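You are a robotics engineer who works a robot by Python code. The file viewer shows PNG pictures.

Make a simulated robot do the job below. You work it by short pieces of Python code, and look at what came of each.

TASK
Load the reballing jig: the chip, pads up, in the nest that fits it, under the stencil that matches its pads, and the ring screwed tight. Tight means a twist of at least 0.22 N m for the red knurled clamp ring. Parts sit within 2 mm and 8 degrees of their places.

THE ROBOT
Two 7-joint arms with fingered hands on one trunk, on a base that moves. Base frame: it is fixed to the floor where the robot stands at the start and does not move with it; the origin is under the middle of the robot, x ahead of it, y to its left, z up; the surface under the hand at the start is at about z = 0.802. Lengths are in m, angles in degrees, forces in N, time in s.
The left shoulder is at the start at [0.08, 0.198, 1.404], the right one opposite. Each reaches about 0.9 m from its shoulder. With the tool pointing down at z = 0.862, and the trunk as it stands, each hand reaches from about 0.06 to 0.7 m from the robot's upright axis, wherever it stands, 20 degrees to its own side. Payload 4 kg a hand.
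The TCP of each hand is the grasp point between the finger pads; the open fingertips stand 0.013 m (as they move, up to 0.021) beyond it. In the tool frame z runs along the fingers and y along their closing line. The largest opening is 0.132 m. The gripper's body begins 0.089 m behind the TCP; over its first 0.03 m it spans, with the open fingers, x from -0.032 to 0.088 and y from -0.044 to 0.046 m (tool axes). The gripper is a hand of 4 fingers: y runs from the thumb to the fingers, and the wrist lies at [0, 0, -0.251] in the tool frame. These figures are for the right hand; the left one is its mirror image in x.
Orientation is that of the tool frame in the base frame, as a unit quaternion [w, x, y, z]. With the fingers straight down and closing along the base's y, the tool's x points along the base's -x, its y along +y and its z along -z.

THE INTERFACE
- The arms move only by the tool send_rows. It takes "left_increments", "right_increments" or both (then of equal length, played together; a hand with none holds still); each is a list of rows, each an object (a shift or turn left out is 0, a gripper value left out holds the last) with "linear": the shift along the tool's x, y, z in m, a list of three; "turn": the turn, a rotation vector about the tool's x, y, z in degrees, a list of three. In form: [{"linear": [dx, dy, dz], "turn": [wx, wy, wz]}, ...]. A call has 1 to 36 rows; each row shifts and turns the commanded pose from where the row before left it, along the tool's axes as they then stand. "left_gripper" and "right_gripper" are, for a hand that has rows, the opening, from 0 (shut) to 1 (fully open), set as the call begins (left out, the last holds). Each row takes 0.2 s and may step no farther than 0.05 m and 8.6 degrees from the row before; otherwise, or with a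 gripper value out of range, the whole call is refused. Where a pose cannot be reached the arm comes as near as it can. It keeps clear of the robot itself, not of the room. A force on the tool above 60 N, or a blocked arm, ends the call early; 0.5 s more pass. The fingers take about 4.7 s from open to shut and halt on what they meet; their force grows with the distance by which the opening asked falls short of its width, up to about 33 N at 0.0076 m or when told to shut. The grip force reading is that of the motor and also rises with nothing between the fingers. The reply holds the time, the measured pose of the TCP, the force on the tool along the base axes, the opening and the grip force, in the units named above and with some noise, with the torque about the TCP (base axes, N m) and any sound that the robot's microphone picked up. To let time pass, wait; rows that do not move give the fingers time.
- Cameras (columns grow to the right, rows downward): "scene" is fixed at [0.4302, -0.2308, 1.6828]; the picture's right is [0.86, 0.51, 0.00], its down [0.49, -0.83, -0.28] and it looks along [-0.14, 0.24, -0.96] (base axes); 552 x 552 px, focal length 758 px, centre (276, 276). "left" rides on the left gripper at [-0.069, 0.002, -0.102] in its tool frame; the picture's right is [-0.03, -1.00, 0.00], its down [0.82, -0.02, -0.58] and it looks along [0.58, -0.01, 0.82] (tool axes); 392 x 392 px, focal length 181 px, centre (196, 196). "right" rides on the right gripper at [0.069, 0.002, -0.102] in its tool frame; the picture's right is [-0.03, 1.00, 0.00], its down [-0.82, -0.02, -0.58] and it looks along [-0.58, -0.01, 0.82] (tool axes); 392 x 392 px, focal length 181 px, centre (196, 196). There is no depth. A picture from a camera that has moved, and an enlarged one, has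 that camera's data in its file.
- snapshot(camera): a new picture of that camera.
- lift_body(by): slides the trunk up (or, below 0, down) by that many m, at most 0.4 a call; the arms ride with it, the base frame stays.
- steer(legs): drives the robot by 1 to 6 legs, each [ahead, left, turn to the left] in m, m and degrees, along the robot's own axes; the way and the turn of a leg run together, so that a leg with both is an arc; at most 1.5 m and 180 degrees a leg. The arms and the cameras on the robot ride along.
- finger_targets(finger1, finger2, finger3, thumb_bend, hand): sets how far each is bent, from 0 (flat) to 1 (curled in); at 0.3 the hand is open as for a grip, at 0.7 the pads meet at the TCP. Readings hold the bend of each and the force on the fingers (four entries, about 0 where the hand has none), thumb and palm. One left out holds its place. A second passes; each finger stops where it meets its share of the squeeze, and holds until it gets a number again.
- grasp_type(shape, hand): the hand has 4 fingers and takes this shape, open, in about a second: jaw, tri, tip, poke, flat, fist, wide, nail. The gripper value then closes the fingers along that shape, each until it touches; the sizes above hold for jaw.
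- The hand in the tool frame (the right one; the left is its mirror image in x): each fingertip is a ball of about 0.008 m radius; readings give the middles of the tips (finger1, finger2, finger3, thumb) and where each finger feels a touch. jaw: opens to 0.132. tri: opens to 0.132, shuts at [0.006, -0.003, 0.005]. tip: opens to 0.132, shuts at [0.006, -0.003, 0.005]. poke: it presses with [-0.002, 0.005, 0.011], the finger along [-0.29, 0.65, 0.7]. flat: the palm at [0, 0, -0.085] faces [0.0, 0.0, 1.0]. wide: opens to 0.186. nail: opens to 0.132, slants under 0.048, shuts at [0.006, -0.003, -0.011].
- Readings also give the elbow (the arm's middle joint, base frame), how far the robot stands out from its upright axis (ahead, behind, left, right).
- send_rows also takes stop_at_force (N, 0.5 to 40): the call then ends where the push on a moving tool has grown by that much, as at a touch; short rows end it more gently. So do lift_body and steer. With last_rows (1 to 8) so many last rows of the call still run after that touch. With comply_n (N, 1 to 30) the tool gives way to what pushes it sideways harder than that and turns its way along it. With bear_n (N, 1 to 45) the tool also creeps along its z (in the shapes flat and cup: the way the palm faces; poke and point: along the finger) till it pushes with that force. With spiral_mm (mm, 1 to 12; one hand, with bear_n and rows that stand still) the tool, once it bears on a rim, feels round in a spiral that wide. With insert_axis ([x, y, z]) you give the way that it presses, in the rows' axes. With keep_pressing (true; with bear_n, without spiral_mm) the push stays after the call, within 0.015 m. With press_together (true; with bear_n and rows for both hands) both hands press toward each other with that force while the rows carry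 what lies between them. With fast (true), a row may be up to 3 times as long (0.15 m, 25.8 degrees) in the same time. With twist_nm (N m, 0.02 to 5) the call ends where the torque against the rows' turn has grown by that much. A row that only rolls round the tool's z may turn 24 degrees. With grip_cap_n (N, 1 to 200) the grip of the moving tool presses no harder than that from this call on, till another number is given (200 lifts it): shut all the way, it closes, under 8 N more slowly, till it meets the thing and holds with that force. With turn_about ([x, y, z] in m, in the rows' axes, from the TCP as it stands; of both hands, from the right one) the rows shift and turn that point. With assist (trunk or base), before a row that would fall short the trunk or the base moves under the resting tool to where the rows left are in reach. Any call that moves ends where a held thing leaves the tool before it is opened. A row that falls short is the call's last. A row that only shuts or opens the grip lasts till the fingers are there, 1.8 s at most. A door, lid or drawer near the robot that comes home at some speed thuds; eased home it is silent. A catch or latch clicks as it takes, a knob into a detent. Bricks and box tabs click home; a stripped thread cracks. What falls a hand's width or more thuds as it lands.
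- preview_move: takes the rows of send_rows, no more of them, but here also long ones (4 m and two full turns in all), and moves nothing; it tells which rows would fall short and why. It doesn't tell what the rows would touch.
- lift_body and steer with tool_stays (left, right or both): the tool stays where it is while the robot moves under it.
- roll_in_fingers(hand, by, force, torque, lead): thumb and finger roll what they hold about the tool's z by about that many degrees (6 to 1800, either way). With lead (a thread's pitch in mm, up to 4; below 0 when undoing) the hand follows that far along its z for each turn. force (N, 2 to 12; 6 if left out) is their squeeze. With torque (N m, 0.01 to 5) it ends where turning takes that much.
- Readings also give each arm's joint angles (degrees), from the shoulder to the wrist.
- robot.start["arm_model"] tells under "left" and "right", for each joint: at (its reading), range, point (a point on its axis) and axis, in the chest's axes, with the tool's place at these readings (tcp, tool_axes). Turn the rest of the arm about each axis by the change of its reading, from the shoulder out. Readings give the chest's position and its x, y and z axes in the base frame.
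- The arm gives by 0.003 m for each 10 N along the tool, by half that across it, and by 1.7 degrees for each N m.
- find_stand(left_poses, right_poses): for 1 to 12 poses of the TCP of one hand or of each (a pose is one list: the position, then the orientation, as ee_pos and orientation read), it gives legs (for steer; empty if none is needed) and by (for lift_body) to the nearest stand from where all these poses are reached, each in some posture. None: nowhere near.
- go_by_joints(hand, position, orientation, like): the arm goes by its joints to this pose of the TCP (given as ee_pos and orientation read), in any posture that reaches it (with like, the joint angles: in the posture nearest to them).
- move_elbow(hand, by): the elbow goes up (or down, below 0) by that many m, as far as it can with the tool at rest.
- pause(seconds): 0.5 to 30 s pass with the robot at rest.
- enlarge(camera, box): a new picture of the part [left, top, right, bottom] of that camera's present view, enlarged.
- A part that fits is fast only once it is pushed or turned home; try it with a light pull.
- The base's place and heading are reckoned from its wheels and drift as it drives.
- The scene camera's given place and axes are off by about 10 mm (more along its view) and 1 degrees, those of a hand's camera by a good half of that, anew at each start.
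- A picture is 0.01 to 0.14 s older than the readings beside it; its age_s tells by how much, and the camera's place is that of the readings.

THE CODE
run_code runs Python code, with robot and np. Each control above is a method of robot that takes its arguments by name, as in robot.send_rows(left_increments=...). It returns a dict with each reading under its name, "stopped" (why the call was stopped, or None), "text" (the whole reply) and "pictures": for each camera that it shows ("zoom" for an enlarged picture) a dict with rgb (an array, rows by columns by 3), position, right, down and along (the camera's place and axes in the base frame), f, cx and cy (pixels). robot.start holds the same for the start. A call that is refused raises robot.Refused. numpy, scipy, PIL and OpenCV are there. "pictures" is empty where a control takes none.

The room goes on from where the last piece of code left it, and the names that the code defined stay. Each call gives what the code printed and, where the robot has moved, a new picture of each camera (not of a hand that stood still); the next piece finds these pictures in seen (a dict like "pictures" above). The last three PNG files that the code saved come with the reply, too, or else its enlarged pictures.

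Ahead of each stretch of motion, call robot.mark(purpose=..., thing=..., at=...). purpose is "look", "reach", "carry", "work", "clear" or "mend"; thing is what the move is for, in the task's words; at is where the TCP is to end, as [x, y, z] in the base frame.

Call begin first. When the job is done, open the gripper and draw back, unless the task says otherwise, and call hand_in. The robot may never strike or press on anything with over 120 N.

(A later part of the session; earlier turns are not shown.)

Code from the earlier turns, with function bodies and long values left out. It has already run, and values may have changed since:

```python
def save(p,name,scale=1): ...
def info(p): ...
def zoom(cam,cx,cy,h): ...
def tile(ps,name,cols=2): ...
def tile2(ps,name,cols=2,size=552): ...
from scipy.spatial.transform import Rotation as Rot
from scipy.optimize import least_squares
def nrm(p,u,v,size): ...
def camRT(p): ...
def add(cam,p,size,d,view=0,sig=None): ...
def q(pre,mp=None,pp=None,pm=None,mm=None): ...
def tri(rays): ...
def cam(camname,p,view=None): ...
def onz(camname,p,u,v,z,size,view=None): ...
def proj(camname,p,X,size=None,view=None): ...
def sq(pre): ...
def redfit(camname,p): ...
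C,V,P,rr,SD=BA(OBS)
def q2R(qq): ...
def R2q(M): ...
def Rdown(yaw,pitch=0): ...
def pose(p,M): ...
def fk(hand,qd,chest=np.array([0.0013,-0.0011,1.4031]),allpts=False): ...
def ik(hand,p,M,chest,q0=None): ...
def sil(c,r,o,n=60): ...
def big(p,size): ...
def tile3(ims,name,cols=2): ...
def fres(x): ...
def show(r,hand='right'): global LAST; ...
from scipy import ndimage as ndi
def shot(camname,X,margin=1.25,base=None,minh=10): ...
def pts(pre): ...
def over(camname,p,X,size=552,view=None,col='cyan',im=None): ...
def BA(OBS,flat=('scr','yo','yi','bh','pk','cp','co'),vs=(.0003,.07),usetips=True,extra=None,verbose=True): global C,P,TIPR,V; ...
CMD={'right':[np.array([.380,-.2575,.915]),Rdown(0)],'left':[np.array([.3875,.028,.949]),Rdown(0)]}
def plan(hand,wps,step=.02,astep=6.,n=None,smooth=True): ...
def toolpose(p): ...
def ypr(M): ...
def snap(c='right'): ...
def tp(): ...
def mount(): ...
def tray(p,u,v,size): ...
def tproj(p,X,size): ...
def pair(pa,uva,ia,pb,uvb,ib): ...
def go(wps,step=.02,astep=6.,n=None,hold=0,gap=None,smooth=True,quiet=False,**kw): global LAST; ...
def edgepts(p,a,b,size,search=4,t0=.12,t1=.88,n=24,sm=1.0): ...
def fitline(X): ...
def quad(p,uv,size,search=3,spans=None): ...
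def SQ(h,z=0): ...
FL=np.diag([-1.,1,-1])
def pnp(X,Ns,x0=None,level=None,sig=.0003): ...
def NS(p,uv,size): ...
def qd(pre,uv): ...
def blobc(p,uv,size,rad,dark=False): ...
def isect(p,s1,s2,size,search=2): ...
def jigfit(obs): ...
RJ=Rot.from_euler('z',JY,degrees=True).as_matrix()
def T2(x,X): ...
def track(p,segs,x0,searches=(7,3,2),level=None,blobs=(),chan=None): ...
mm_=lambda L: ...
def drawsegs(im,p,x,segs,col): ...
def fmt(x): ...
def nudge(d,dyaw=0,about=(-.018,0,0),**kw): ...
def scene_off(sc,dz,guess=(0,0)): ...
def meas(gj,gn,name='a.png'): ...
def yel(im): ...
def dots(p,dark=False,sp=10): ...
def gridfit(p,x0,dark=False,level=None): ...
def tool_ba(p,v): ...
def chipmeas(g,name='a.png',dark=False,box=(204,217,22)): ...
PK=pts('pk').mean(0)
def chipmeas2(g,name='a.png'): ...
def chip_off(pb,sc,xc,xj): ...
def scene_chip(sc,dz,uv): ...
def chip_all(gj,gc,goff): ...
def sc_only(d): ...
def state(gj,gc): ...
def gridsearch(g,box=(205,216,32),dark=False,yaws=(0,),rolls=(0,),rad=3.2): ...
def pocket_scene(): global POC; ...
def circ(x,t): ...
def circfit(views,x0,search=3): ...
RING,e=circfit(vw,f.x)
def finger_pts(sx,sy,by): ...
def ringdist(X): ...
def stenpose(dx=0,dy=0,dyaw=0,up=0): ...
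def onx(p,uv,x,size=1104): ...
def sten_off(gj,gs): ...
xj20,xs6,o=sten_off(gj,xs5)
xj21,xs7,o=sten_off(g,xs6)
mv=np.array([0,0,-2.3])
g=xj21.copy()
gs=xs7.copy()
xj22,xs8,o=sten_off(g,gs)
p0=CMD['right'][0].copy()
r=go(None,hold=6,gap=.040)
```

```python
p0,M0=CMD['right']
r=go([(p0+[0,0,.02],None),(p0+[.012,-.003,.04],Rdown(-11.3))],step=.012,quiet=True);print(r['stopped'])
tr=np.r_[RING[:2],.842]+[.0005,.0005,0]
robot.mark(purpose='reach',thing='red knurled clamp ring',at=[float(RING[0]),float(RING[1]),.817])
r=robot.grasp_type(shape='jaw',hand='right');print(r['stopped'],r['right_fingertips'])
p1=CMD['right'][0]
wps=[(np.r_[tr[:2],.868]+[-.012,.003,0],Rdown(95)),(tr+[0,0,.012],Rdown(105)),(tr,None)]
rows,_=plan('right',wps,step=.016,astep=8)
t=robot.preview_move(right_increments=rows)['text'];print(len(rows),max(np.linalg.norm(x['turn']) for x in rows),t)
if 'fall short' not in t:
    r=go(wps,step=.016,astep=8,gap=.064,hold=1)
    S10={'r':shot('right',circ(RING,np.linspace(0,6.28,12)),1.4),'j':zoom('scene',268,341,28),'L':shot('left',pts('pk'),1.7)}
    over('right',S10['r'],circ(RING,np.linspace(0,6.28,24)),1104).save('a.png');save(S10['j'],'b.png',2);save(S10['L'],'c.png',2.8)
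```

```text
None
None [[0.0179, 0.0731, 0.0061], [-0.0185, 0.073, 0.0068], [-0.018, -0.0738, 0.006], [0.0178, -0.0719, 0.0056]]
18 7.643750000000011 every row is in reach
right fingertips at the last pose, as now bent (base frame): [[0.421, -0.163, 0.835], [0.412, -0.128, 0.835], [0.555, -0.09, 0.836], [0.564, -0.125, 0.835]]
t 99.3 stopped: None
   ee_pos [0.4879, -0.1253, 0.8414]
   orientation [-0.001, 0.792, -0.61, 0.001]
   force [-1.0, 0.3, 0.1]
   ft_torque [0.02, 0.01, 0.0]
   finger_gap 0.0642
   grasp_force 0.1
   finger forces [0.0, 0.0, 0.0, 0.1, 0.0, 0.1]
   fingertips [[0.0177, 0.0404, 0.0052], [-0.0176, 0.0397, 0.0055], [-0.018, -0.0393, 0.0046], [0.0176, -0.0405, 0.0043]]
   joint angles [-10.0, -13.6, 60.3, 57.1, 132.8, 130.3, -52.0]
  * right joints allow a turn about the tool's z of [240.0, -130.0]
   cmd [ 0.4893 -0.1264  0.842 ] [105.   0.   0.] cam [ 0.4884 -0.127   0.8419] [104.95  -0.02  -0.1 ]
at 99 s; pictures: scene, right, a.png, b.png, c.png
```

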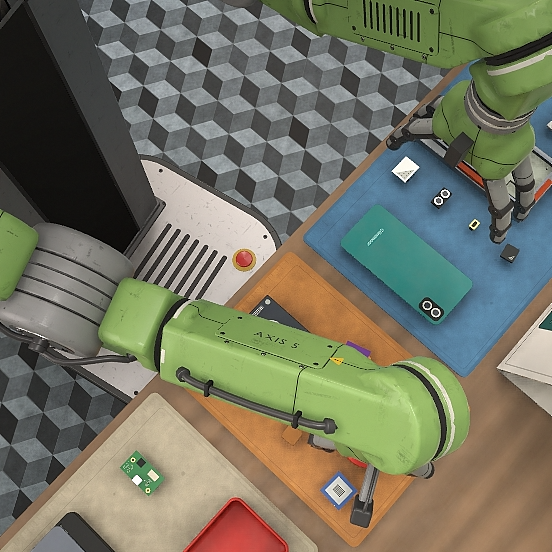

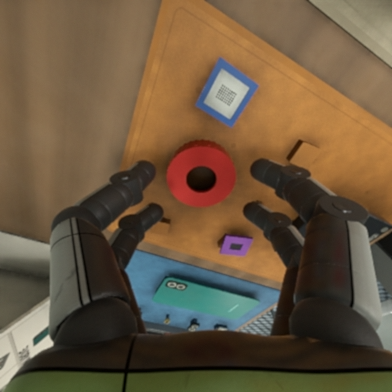

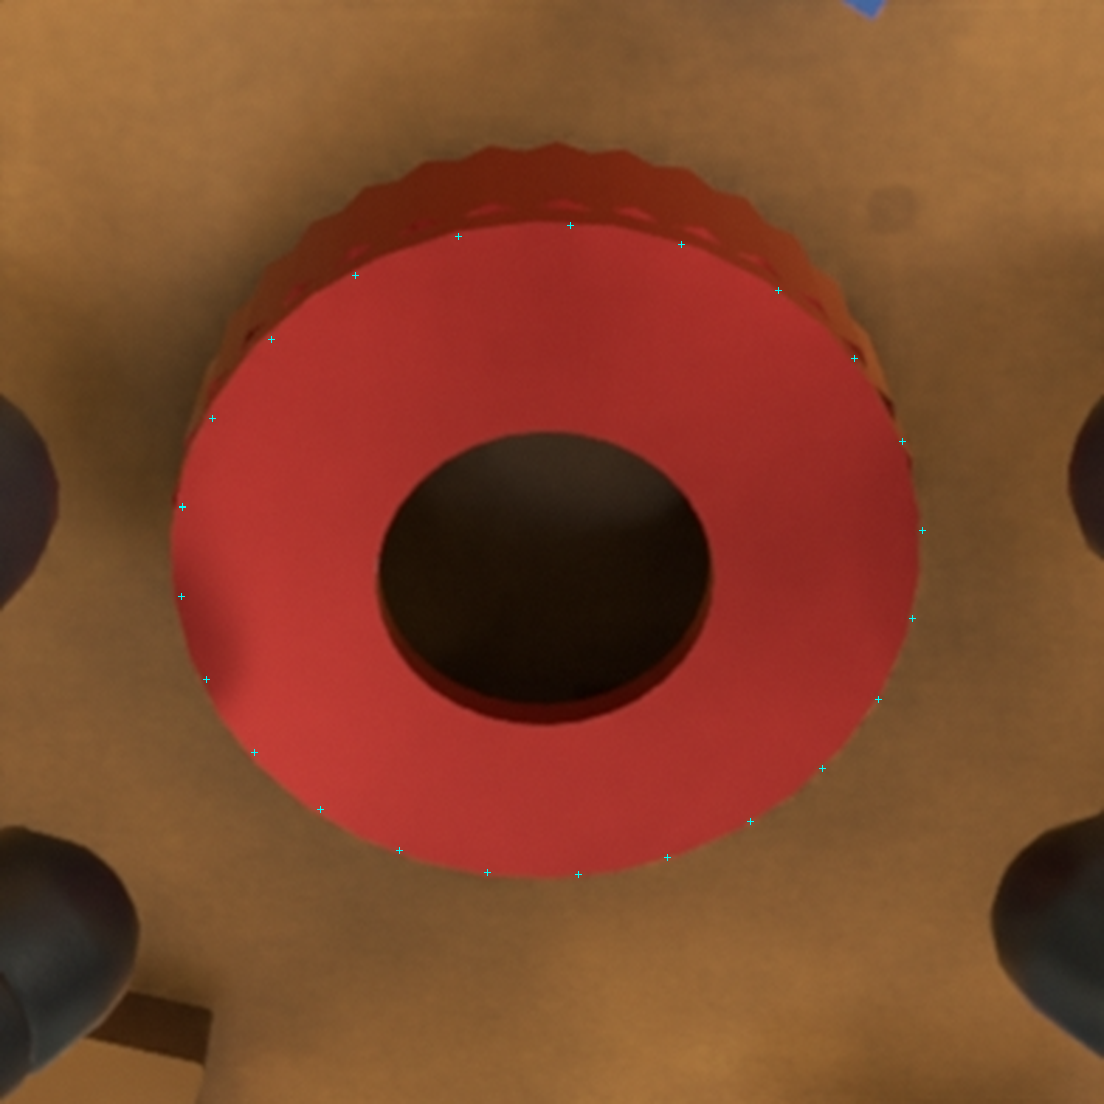

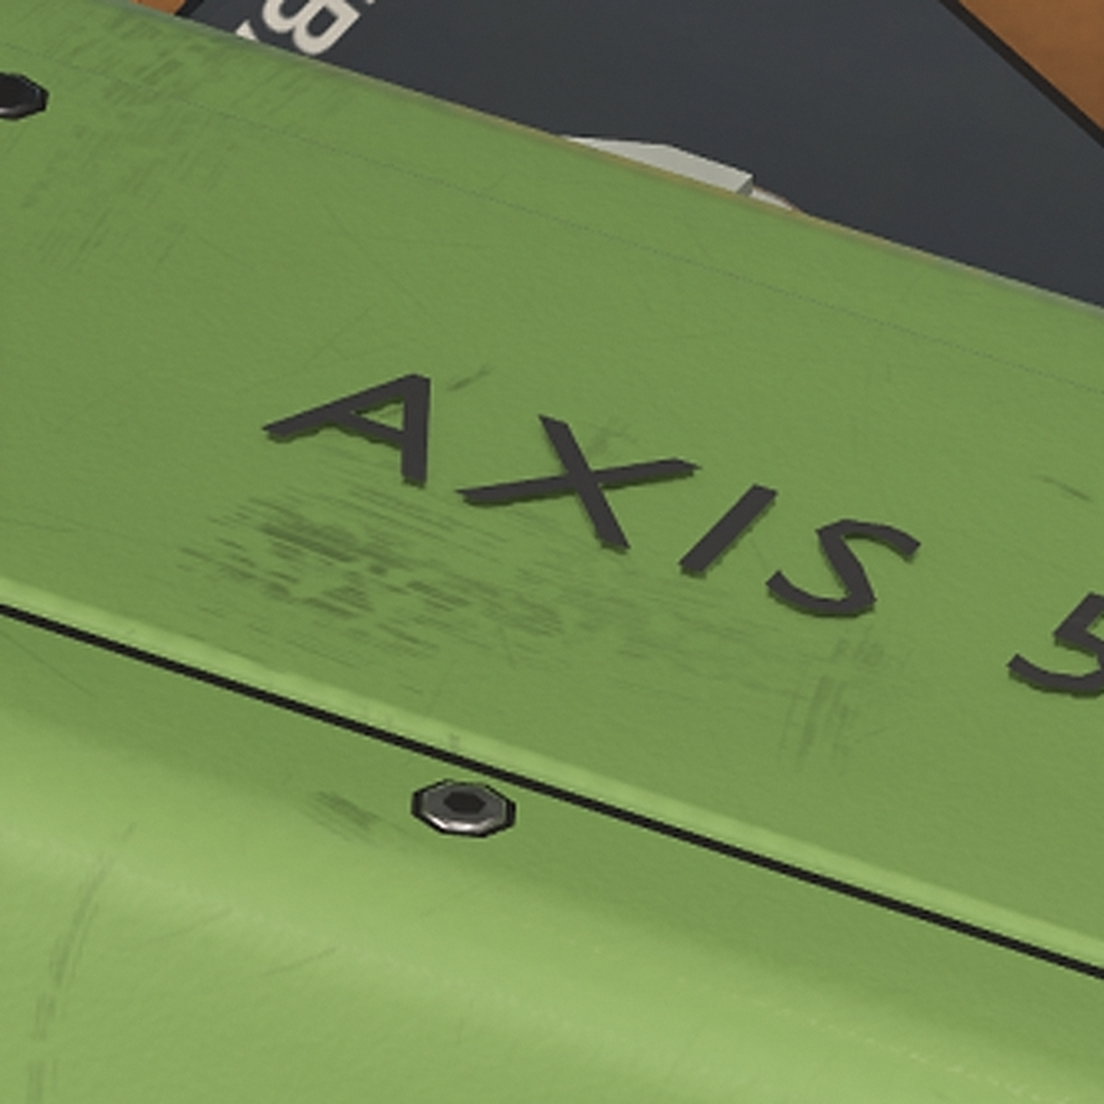

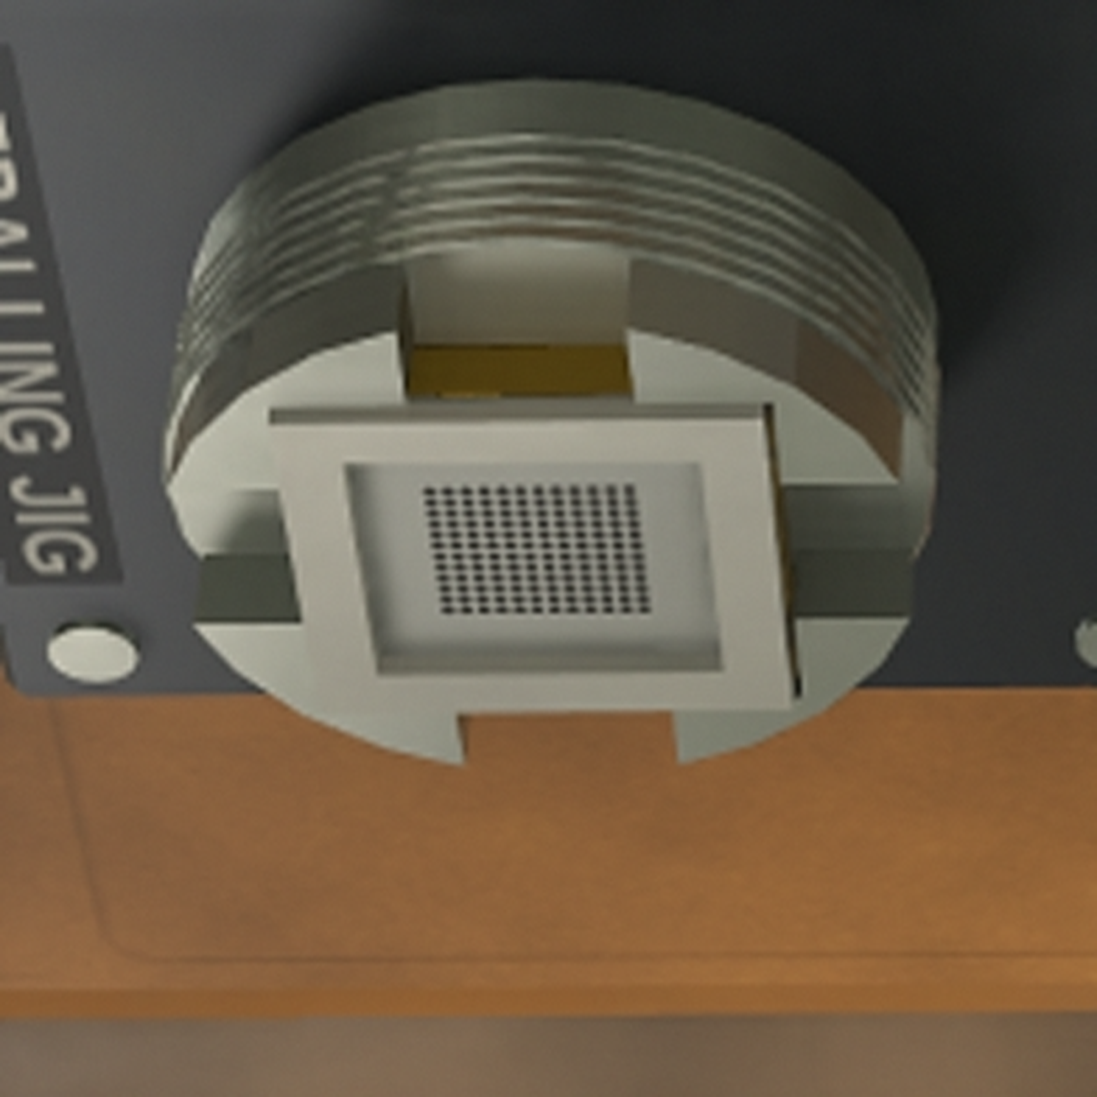

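```python
def ringsegs(R_,n=48,skip=()):
    t=np.linspace(0,2*np.pi,n+1);k=1/np.cos(np.pi/n)**.67
    return [np.array([[R_*k*np.cos(t[i]),R_*k*np.sin(t[i]),0],[R_*k*np.cos(t[i+1]),R_*k*np.sin(t[i+1]),0]]) for i in range(n)]
RSEG=ringsegs(RING[3],36)+ringsegs(.0129,24)
def ringfit(g,name='a.png',se=(8,4,2)):
    c=tproj(snap(),[g[:3]],392)[0];p=zoom('right',int(c[0]),int(c[1]),56)
    x,e=track(p,RSEG,g,se,chan=lambda im:im[...,0]-im[...,1]*.5)
    x[3:]=Rot.from_matrix(Rot.align_vectors([Rot.from_euler('ZYX',x[3:],degrees=True).apply([0,0,1])],[[0,0,1]])[0].as_matrix()).as_euler('ZYX',degrees=True)
    print('ring',fmt(x),round(e,2));drawsegs(big(p,1104),p,x,RSEG,'cyan').save(name);return x
xr,e=None,None
xr=ringfit(np.array([0,0,.024,0,0,0.]),'c.png')
p,M=CMD['right']
if abs(xr[:2]).max()<.003 and abs(xr[2]-.024)<.002:
    r=go([(p+M@[xr[0],xr[1],xr[2]+.0014],None)],step=.008,quiet=True);print(r['stopped'],r['right_force'],r['right_finger forces'])
    r=go(None,hold=6,gap=.036,grip_cap_n=10)
    xr1=ringfit(np.array([0,0,-.0014,0,0,0.]))
```

```text
ring [ 0.51 -0.78 23.29 -0.   -0.04  0.19] 0.25
None [-0.7, -0.1, 0.1] [0.0, 0.0, 0.0, 0.1, 0.1, 0.0]
t 102.8 stopped: None
   ee_pos [0.4892, -0.128, 0.8171]
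   orientation [-0.001, 0.792, -0.61, 0.001]
   force [0.7, 0.1, 0.6]
   ft_torque [0.02, -0.03, 0.0]
   finger_gap 0.0435
   grasp_force 10.1
   finger forces [6.2, 8.4, 7.3, 0.0, 6.8, 0.0]
   fingertips [[0.0178, 0.0284, 0.0034], [-0.0184, 0.029, 0.0047], [-0.0178, -0.0289, 0.0044], [0.0187, -0.0284, 0.0051]]
   joint angles [-9.8, -12.1, 55.8, 57.1, 136.0, 125.2, -49.0]
  * left_mean force [-0.02, -0.05, -0.03]
  * right_mean force [0.12, 0.09, -0.09]
  * right_touch [[0.0151, 0.0244, 0.0047], [-0.0171, 0.0237, 0.0049], [-0.0147, -0.0251, 0.005], [0.0155, -0.0238, 0.0052]]
  * right joints allow a turn about the tool's z of [230.0, -130.0]
   cmd [ 0.4902 -0.1267  0.8173] [105.   0.   0.] cam [ 0.4894 -0.1271  0.8157] [105.     0.04  -0.06]
ring [-0.32  0.28 -2.78 -0.    0.09 -0.05] 0.27
at 103 s; pictures: scene, right, c.png, a.png
```

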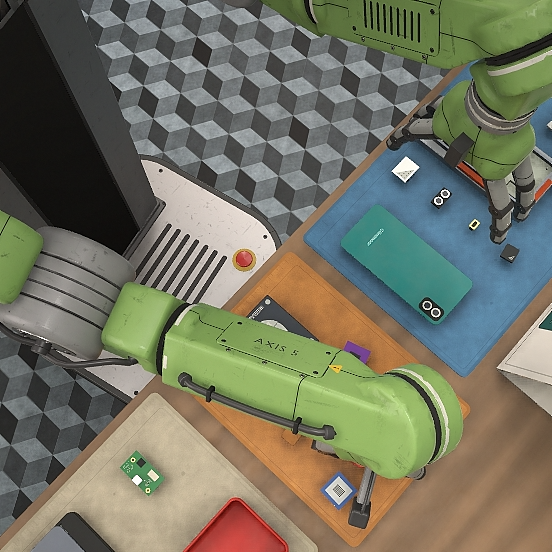

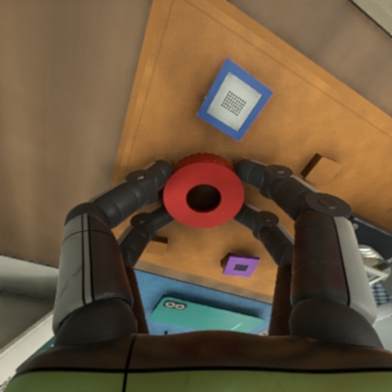

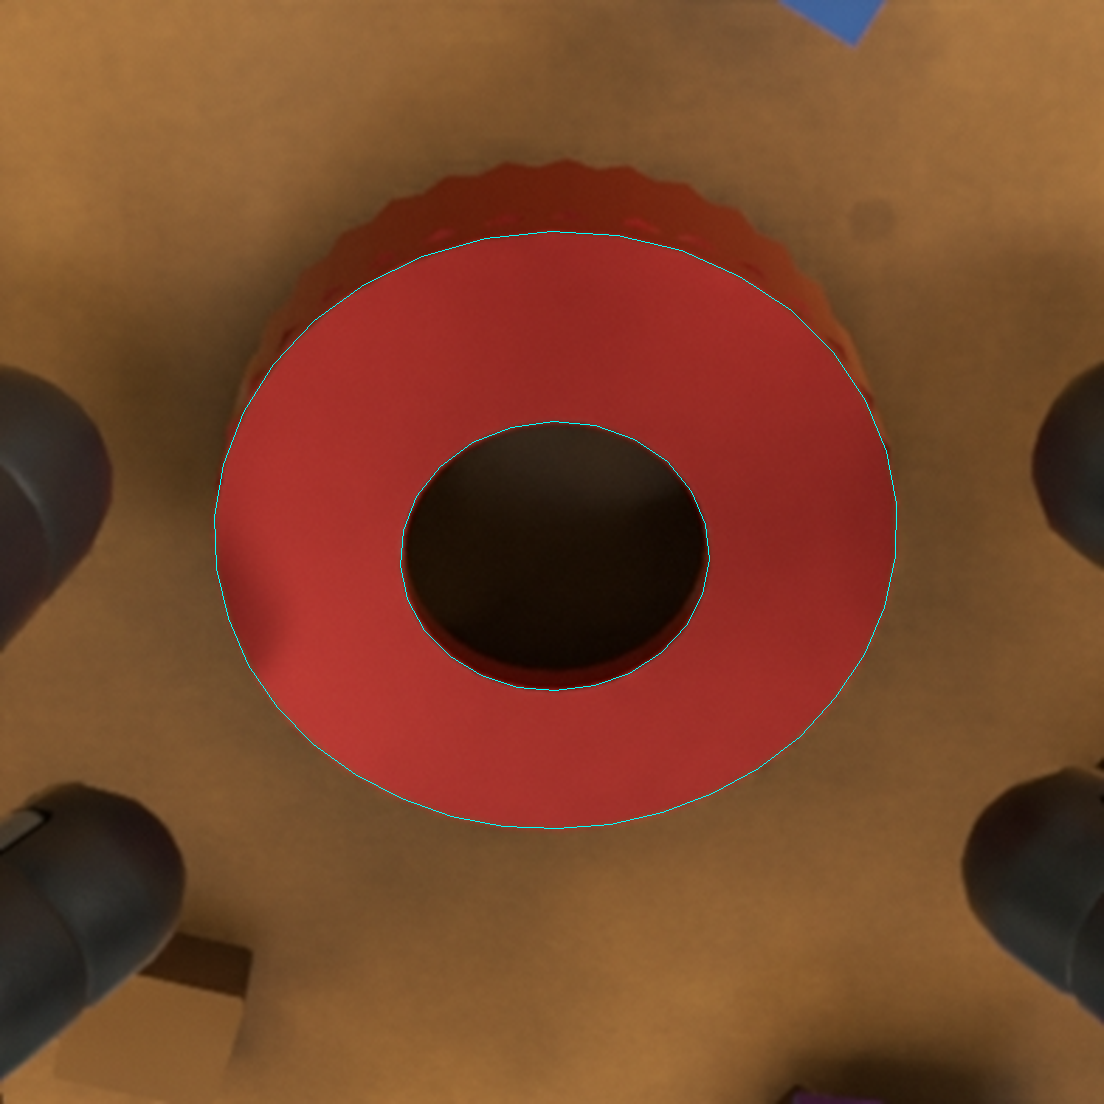

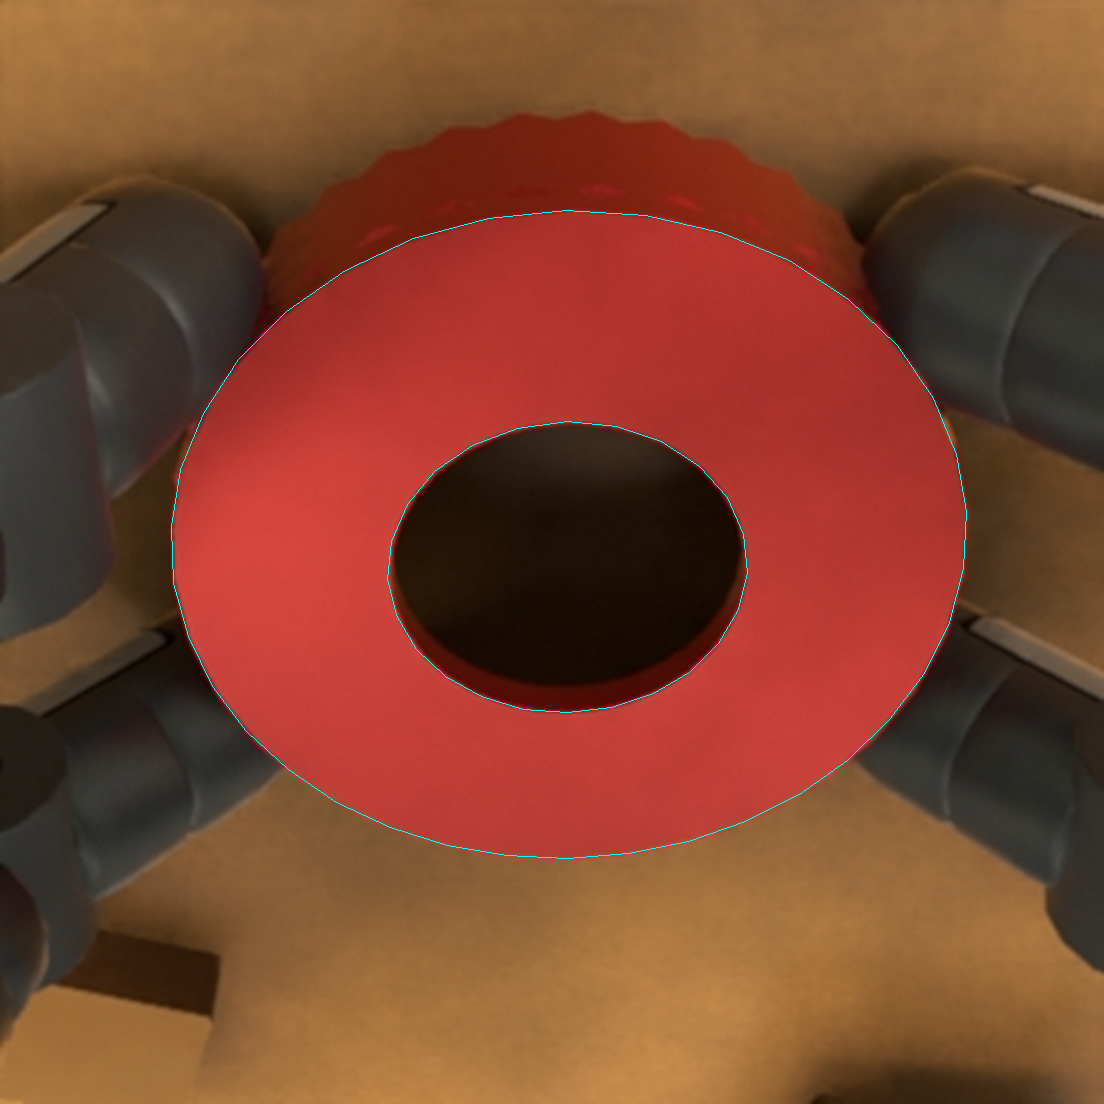

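```python
p0,M0=CMD['right'];Mr=Rdown(215)
hov=np.r_[PK[:2],.8515]-Mr@np.r_[xr1[:2],0]+[.0009,.0002,0]
robot.mark(purpose='carry',thing='red ring onto the jig',at=[float(PK[0]),float(PK[1]),.84])
wps=[(p0+[0,0,.02],None),(p0+[-.015,.004,.04],Rdown(115)),(hov+[.02,-.005,.012],Rdown(208)),(hov+[.002,0,.007],Mr),(hov,None)]
rows,_=plan('right',wps,step=.015,astep=8)
t=robot.preview_move(right_increments=rows)['text'];print(len(rows),max(np.linalg.norm(x['turn']) for x in rows),t)
if 'fall short' not in t:
    r=go(wps,step=.015,astep=8,hold=2)
    xr2=ringfit(xr1,'c.png')
    S11={'all':zoom('right',203,190,100),'sc':zoom('scene',268,343,52),'L':shot('left',pts('scr'),1.1)}
    AP=np.r_[pts('scr'),pts('pk')]
    over('right',S11['all'],AP,1104).save('a.png')
    tile3([over('scene',S11['sc'],AP),over('left',S11['L'],AP,view=2)],'b.png')
```

```text
19 7.727440542664754 every row is in reach
right fingertips at the last pose, as now bent (base frame): [[0.366, -0.098, 0.846], [0.337, -0.119, 0.845], [0.304, -0.072, 0.845], [0.335, -0.051, 0.845]]
t 107.5 stopped: None
   ee_pos [0.3361, -0.0851, 0.85]
   orientation [-0.002, 0.955, 0.298, 0.001]
   force [-0.7, -0.4, -0.2]
   ft_torque [-0.01, -0.01, 0.02]
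   finger_gap 0.0433
   grasp_force 10.2
   finger forces [6.3, 8.3, 7.7, 0.0, 7.6, 0.1]
   fingertips [[0.0178, 0.0284, 0.0034], [-0.0184, 0.029, 0.0047], [-0.0178, -0.0289, 0.0044], [0.0182, -0.0296, 0.0053]]
   joint angles [-23.6, -54.3, 81.3, 74.9, 134.9, 127.3, -146.3]
  * left_mean force [0.33, -0.01, -0.31]
  * right_mean force [-0.17, -0.09, -0.57]
  * right_touch [[0.0147, 0.0236, 0.0041], [-0.0171, 0.0234, 0.0049], [-0.0154, -0.0247, 0.0054], [0.0146, -0.0235, 0.0054]]
  * right joints allow a turn about the tool's z of [340.0, -30.0]
   cmd [ 0.3364 -0.0859  0.8515] [-145.    0.    0.] cam [ 0.3372 -0.0857  0.8488] [-145.22   -0.1    -0.16]
ring [-0.57  0.14 -2.45  0.    0.15  0.2 ] 0.29
at 107 s; pictures: scene, right, c.png, a.png, b.png
```

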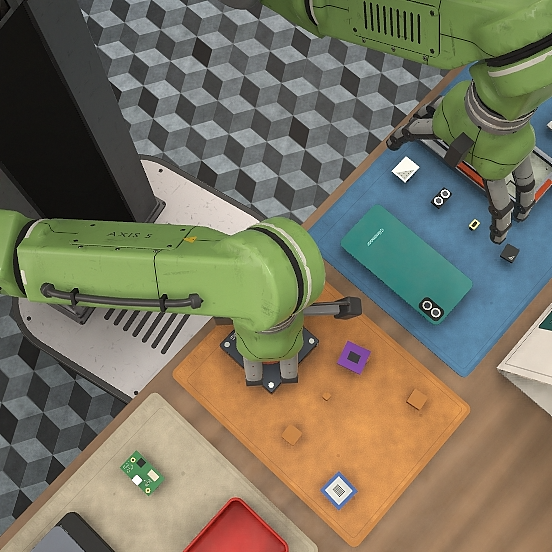

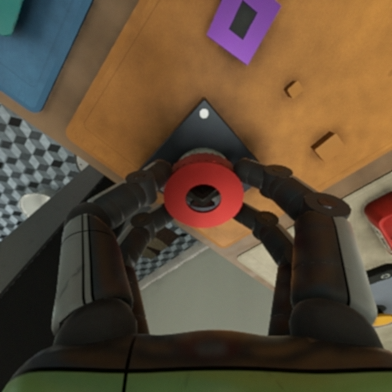

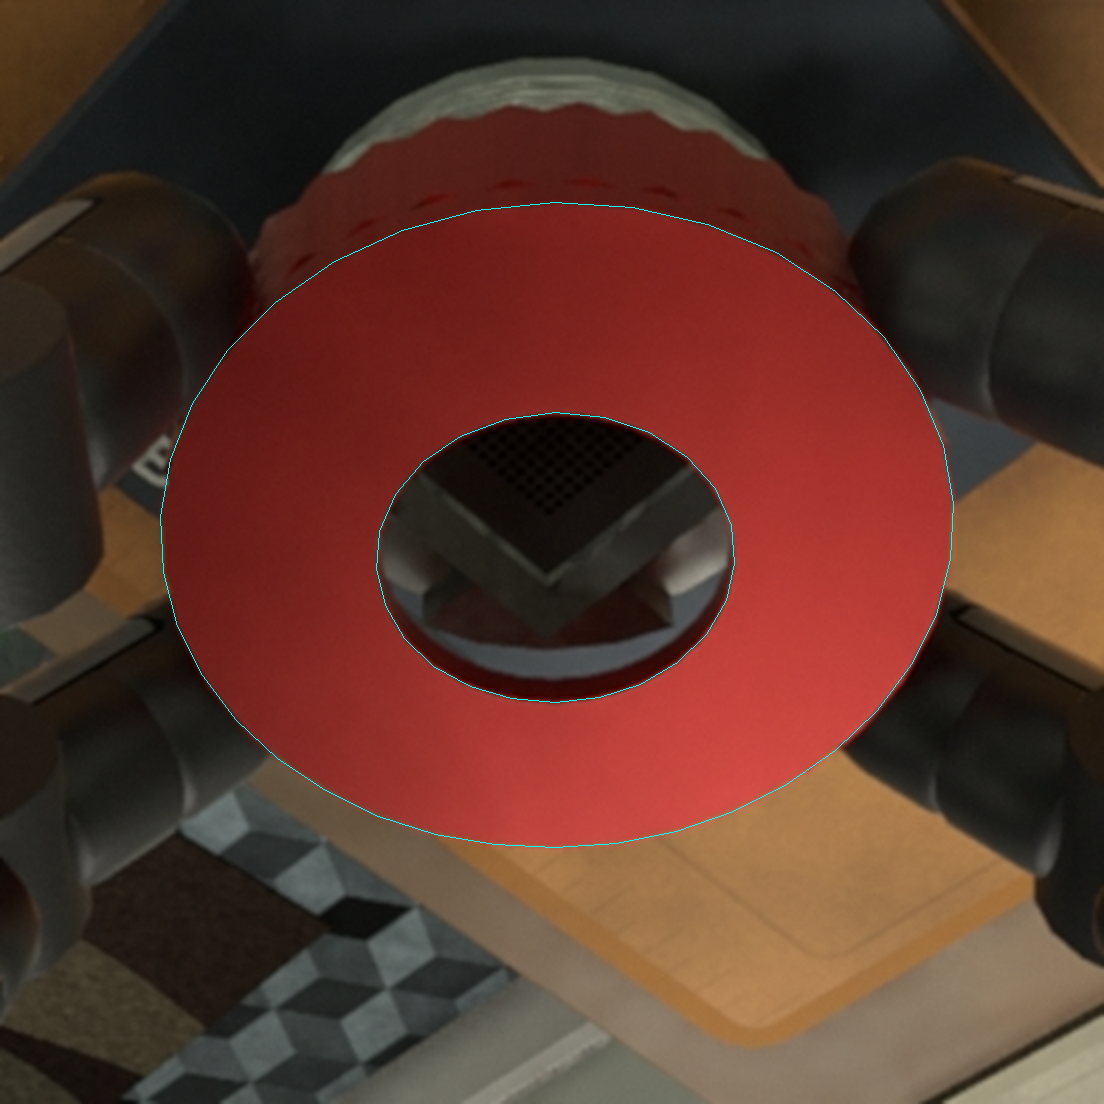

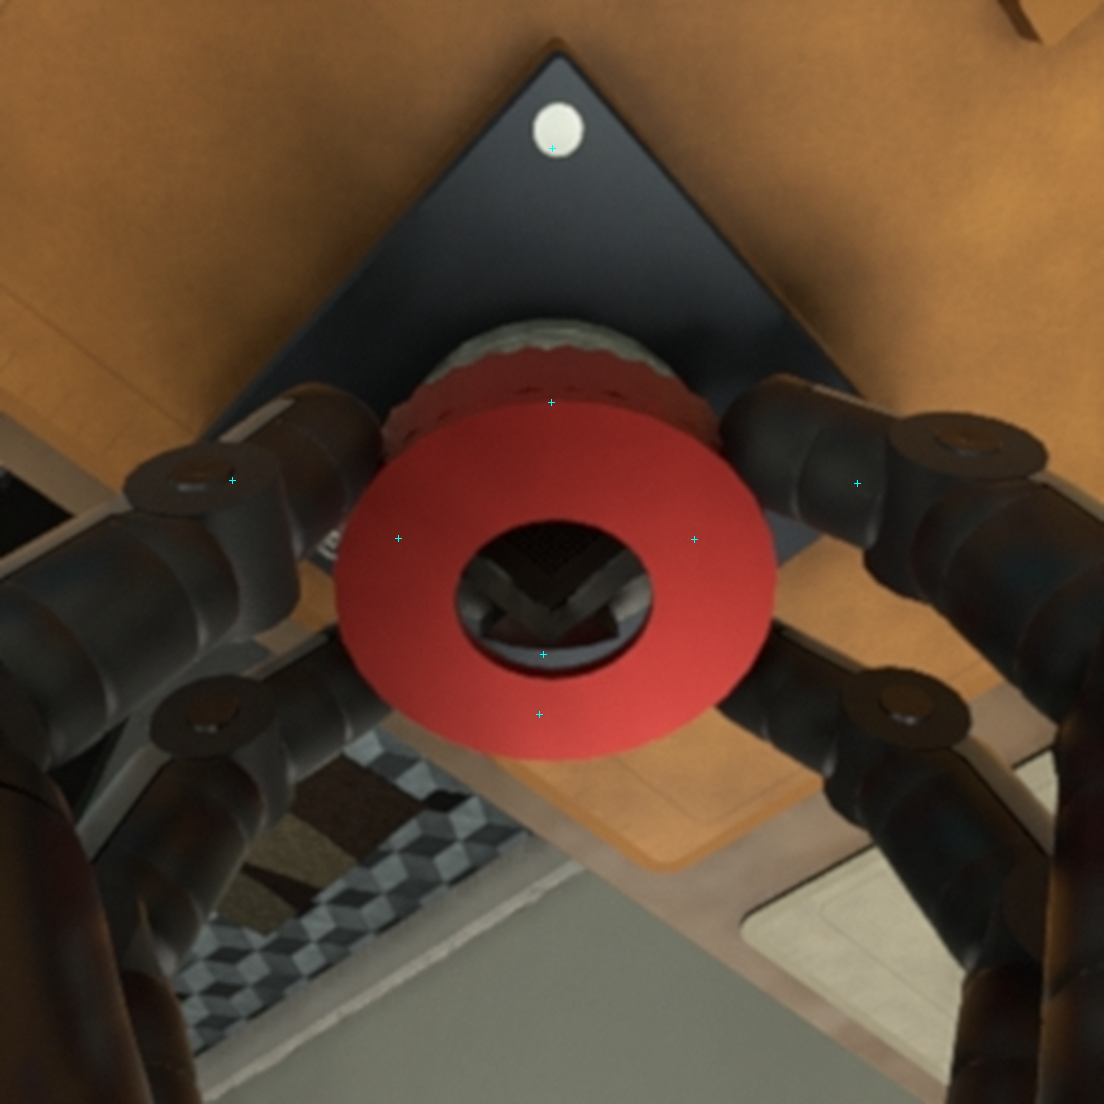

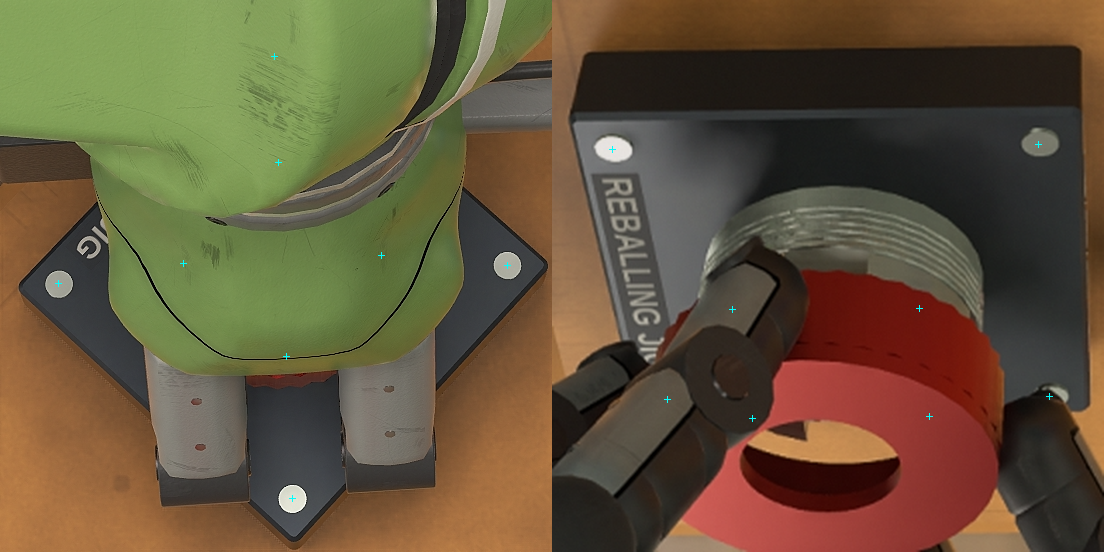

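```python
pp_=shot('right',pts('po'),1.15);ph=zoom('right',203,200,22)
b0=snap();u0=proj('right',pp_,pts('po'),1104)
tile3([over('right',pp_,pts('po'),552),big(ph,552).point(lambda v:int(255*(v/255)**.5))],'a.png')
print(u0/2)
scr=blobc(S11['all'],(558,129),1104,26);print(scr)
# ring in the left camera
pl=shot('left',circ(np.r_[PK[:2],.853,RING[3]],np.linspace(0,6.28,12)),1.2)
over('left',pl,np.r_[circ(np.r_[PK[:2],.853,RING[3]],np.linspace(0,6.28,24)),circ(np.r_[PK[:2],.853,.0129],np.linspace(0,6.28,12))],1104,2).save('b.png')
```

```text
[[ 290.9254  316.5833]
 [ 444.5783   50.3071]
 [ 241.7462 -131.5858]
 [ 105.2818  180.8776]]
[557.8659 129.268 ]
at 107 s; pictures: a.png, b.png
```

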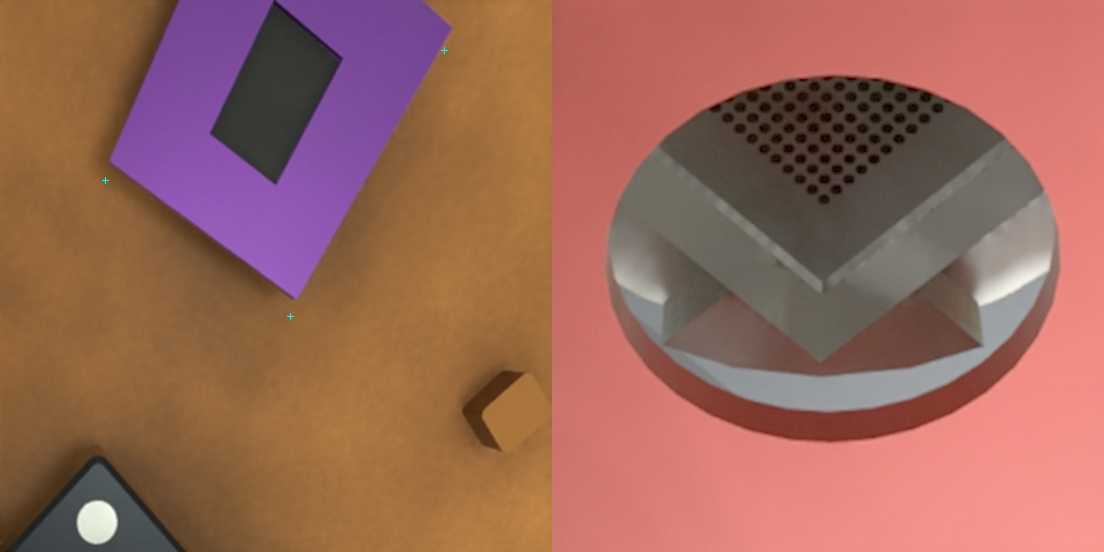

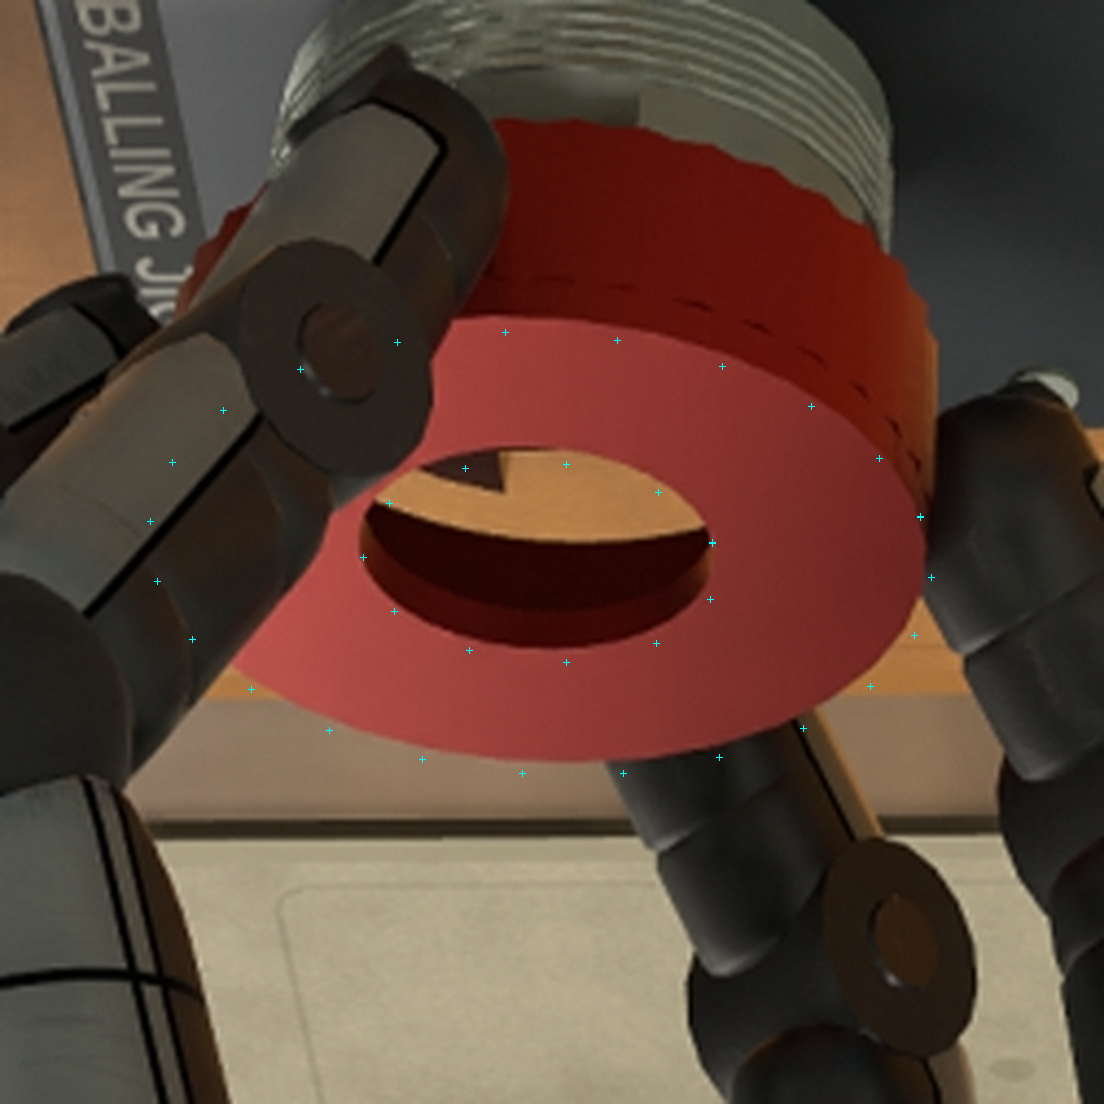

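```python
def locate(Xw,Ns):
    Rm,tm=mount();p_,M_=tp()
    def res(x):
        M=Rot.from_rotvec(x[3:]).as_matrix()@M_;Y=((np.array(Xw)-p_-x[:3])@M-tm)@Rm
        return np.r_[((Y[:,:2]/Y[:,2:]-np.array(Ns))/.0006).ravel(),x[:3]/.0015,x[3:]/np.radians(.2)]
    s=least_squares(res,np.zeros(6),x_scale=.001);print(np.round(s.fun,1))
    return p_+s.x[:3],Rot.from_rotvec(s.x[3:]).as_matrix()@M_
Xw=[P['scr_pp'],P['po_mm'],P['po_pm'],P['po_mp'],PK+RJ@[-.02255,-.0069,0],PK+RJ@[-.0069,-.02255,0]]
Ns=NS(S11['all'],[scr],1104)+NS(pp_,[(297,299),(452,28),(110,161)],552)+NS(ph,[(111,345),(432,346)],552)
pT,MT=locate(Xw,Ns);print(pT,ypr(MT))
rc=pT+MT@xr2[:3];print('ring-jig',(rc-PK)*1000)
ol=cam('left',pl,2)[1]
E=[(470,317),(560,318),(720,352),(925,560),(870,668),(720,745),(560,762),(420,748),(330,718),(240,668)];H=[(530,446),(359,540),(713,556),(545,648)]
z=rc[2];XE=np.array([onz('left',pl,*uv,z,1104,2)[:2] for uv in E]);XH=np.array([onz('left',pl,*uv,z,1104,2)[:2] for uv in H])
f=least_squares(lambda y:np.r_[np.linalg.norm(XE-y,axis=1)-RING[3],np.linalg.norm(XH-y,axis=1)-.0129],PK[:2]);print('left',(f.x-PK[:2])*1000)
oh=pT+MT@mount()[1];print('both',(tri([(oh,rc-oh),(ol,np.r_[f.x,z]-ol)])-PK)*1000)
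```

```text
[ 0.8  1.8 -0.6 -1.3 -0.5 -0.2  1.2  0.1 -0.8 -0.2 -0.3 -0.  -1.4 -0.3  0.6 -0.2  0.1 -0.4]
[ 0.3351 -0.0861  0.8498] [-145.29   -0.13   -0.14]
ring-jig [-0.6925 -0.0379 18.7531]
left [-0.2303  0.6442]
both [-0.7031 -0.1736 18.3306]
at 107 s; pictures: none, as the robot has not moved
```

```python
p,M=CMD['right'];a=p+[.0005,.0001,-.0012];keep=a[:2].copy()
r=go([(a,None),(a+[0,0,-.0128],None)],n=12,smooth=False,stop_at_force=4)
CMD['right'][0][:2]=keep
def ring_left(z0,name='b.png'):
    pl=shot('left',circ(np.r_[PK[:2],z0-.005,RING[3]+.006],np.linspace(0,6.28,12)),1.15);W=392
    im=np.asarray(pl['rgb']).astype(float);red=(im[...,0]>1.6*im[...,1])&(im[...,0]>70)&(im[...,2]>.27*im[...,0])&(im[...,2]>.8*im[...,1])
    t=np.linspace(0,2*np.pi,120);best=[]
    f=lambda X:ndi.map_coordinates(ndi.gaussian_filter(red*1.,.7),proj('left',pl,X,W,2).T[::-1],order=1).sum()
    zs=np.arange(z0-.008,z0+.008,.0001)
    sc_=[f(circ(np.r_[PK[:2],z,RING[3]-.0005],t))-f(circ(np.r_[PK[:2],z,RING[3]+.0005],t))+.5*(f(circ(np.r_[PK[:2],z,.0134],t))-f(circ(np.r_[PK[:2],z,.0124],t))) for z in zs]
    z=zs[int(np.argmax(ndi.gaussian_filter1d(sc_,2)))]
    over('left',pl,np.r_[circ(np.r_[PK[:2],z,RING[3]],np.linspace(0,6.28,24)),pts('scr')],1104,2).save(name)
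    print('ring top over lugs (mm)',round((z-PK[2])*1000,1));return z
zr=ring_left(r['right_ee_pos'][2]+.002)
xr3=ringfit(xr2)
```

```text
t 110.4 stopped: stopped in row 12 (right hand): the force on the tool changed by as much as was asked; the commanded pose now lies on the row's line, as far along as the tool got
   ee_pos [0.3369, -0.0845, 0.8398]
   orientation [-0.002, 0.955, 0.298, 0.001]
   force [2.7, -2.7, -0.5]
   ft_torque [-0.04, -0.01, 0.01]
   finger_gap 0.0433
   grasp_force 10.0
   finger forces [7.7, 9.3, 7.7, 0.0, 7.6, 0.0]
   fingertips [[0.0178, 0.0284, 0.0034], [-0.0181, 0.0295, 0.0051], [-0.0178, -0.0289, 0.0044], [0.0176, -0.0276, 0.0046]]
   joint angles [-23.7, -53.3, 79.5, 74.6, 136.0, 125.5, -145.0]
  * right_touch [[0.0146, 0.0239, 0.0038], [-0.0175, 0.0245, 0.0056], [-0.015, -0.0254, 0.0049], [0.0148, -0.024, 0.0051]]
  * right joints allow a turn about the tool's z of [340.0, -30.0]
  * stopped in row 12 (right hand) the force on the tool changed by as much as was asked; the commanded pose now lies on the row's line, as far along as the tool got
   cmd [ 0.3369 -0.0845  0.8398] [-145.    0.    0.] cam [ 0.3358 -0.0865  0.8388] [-145.2     0.02   -0.1 ]
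ring top over lugs (mm) 7.9
ring [-0.47  0.44 -2.57  0.    0.14  0.15] 0.25
at 110 s; pictures: scene, right, b.png, a.png
```

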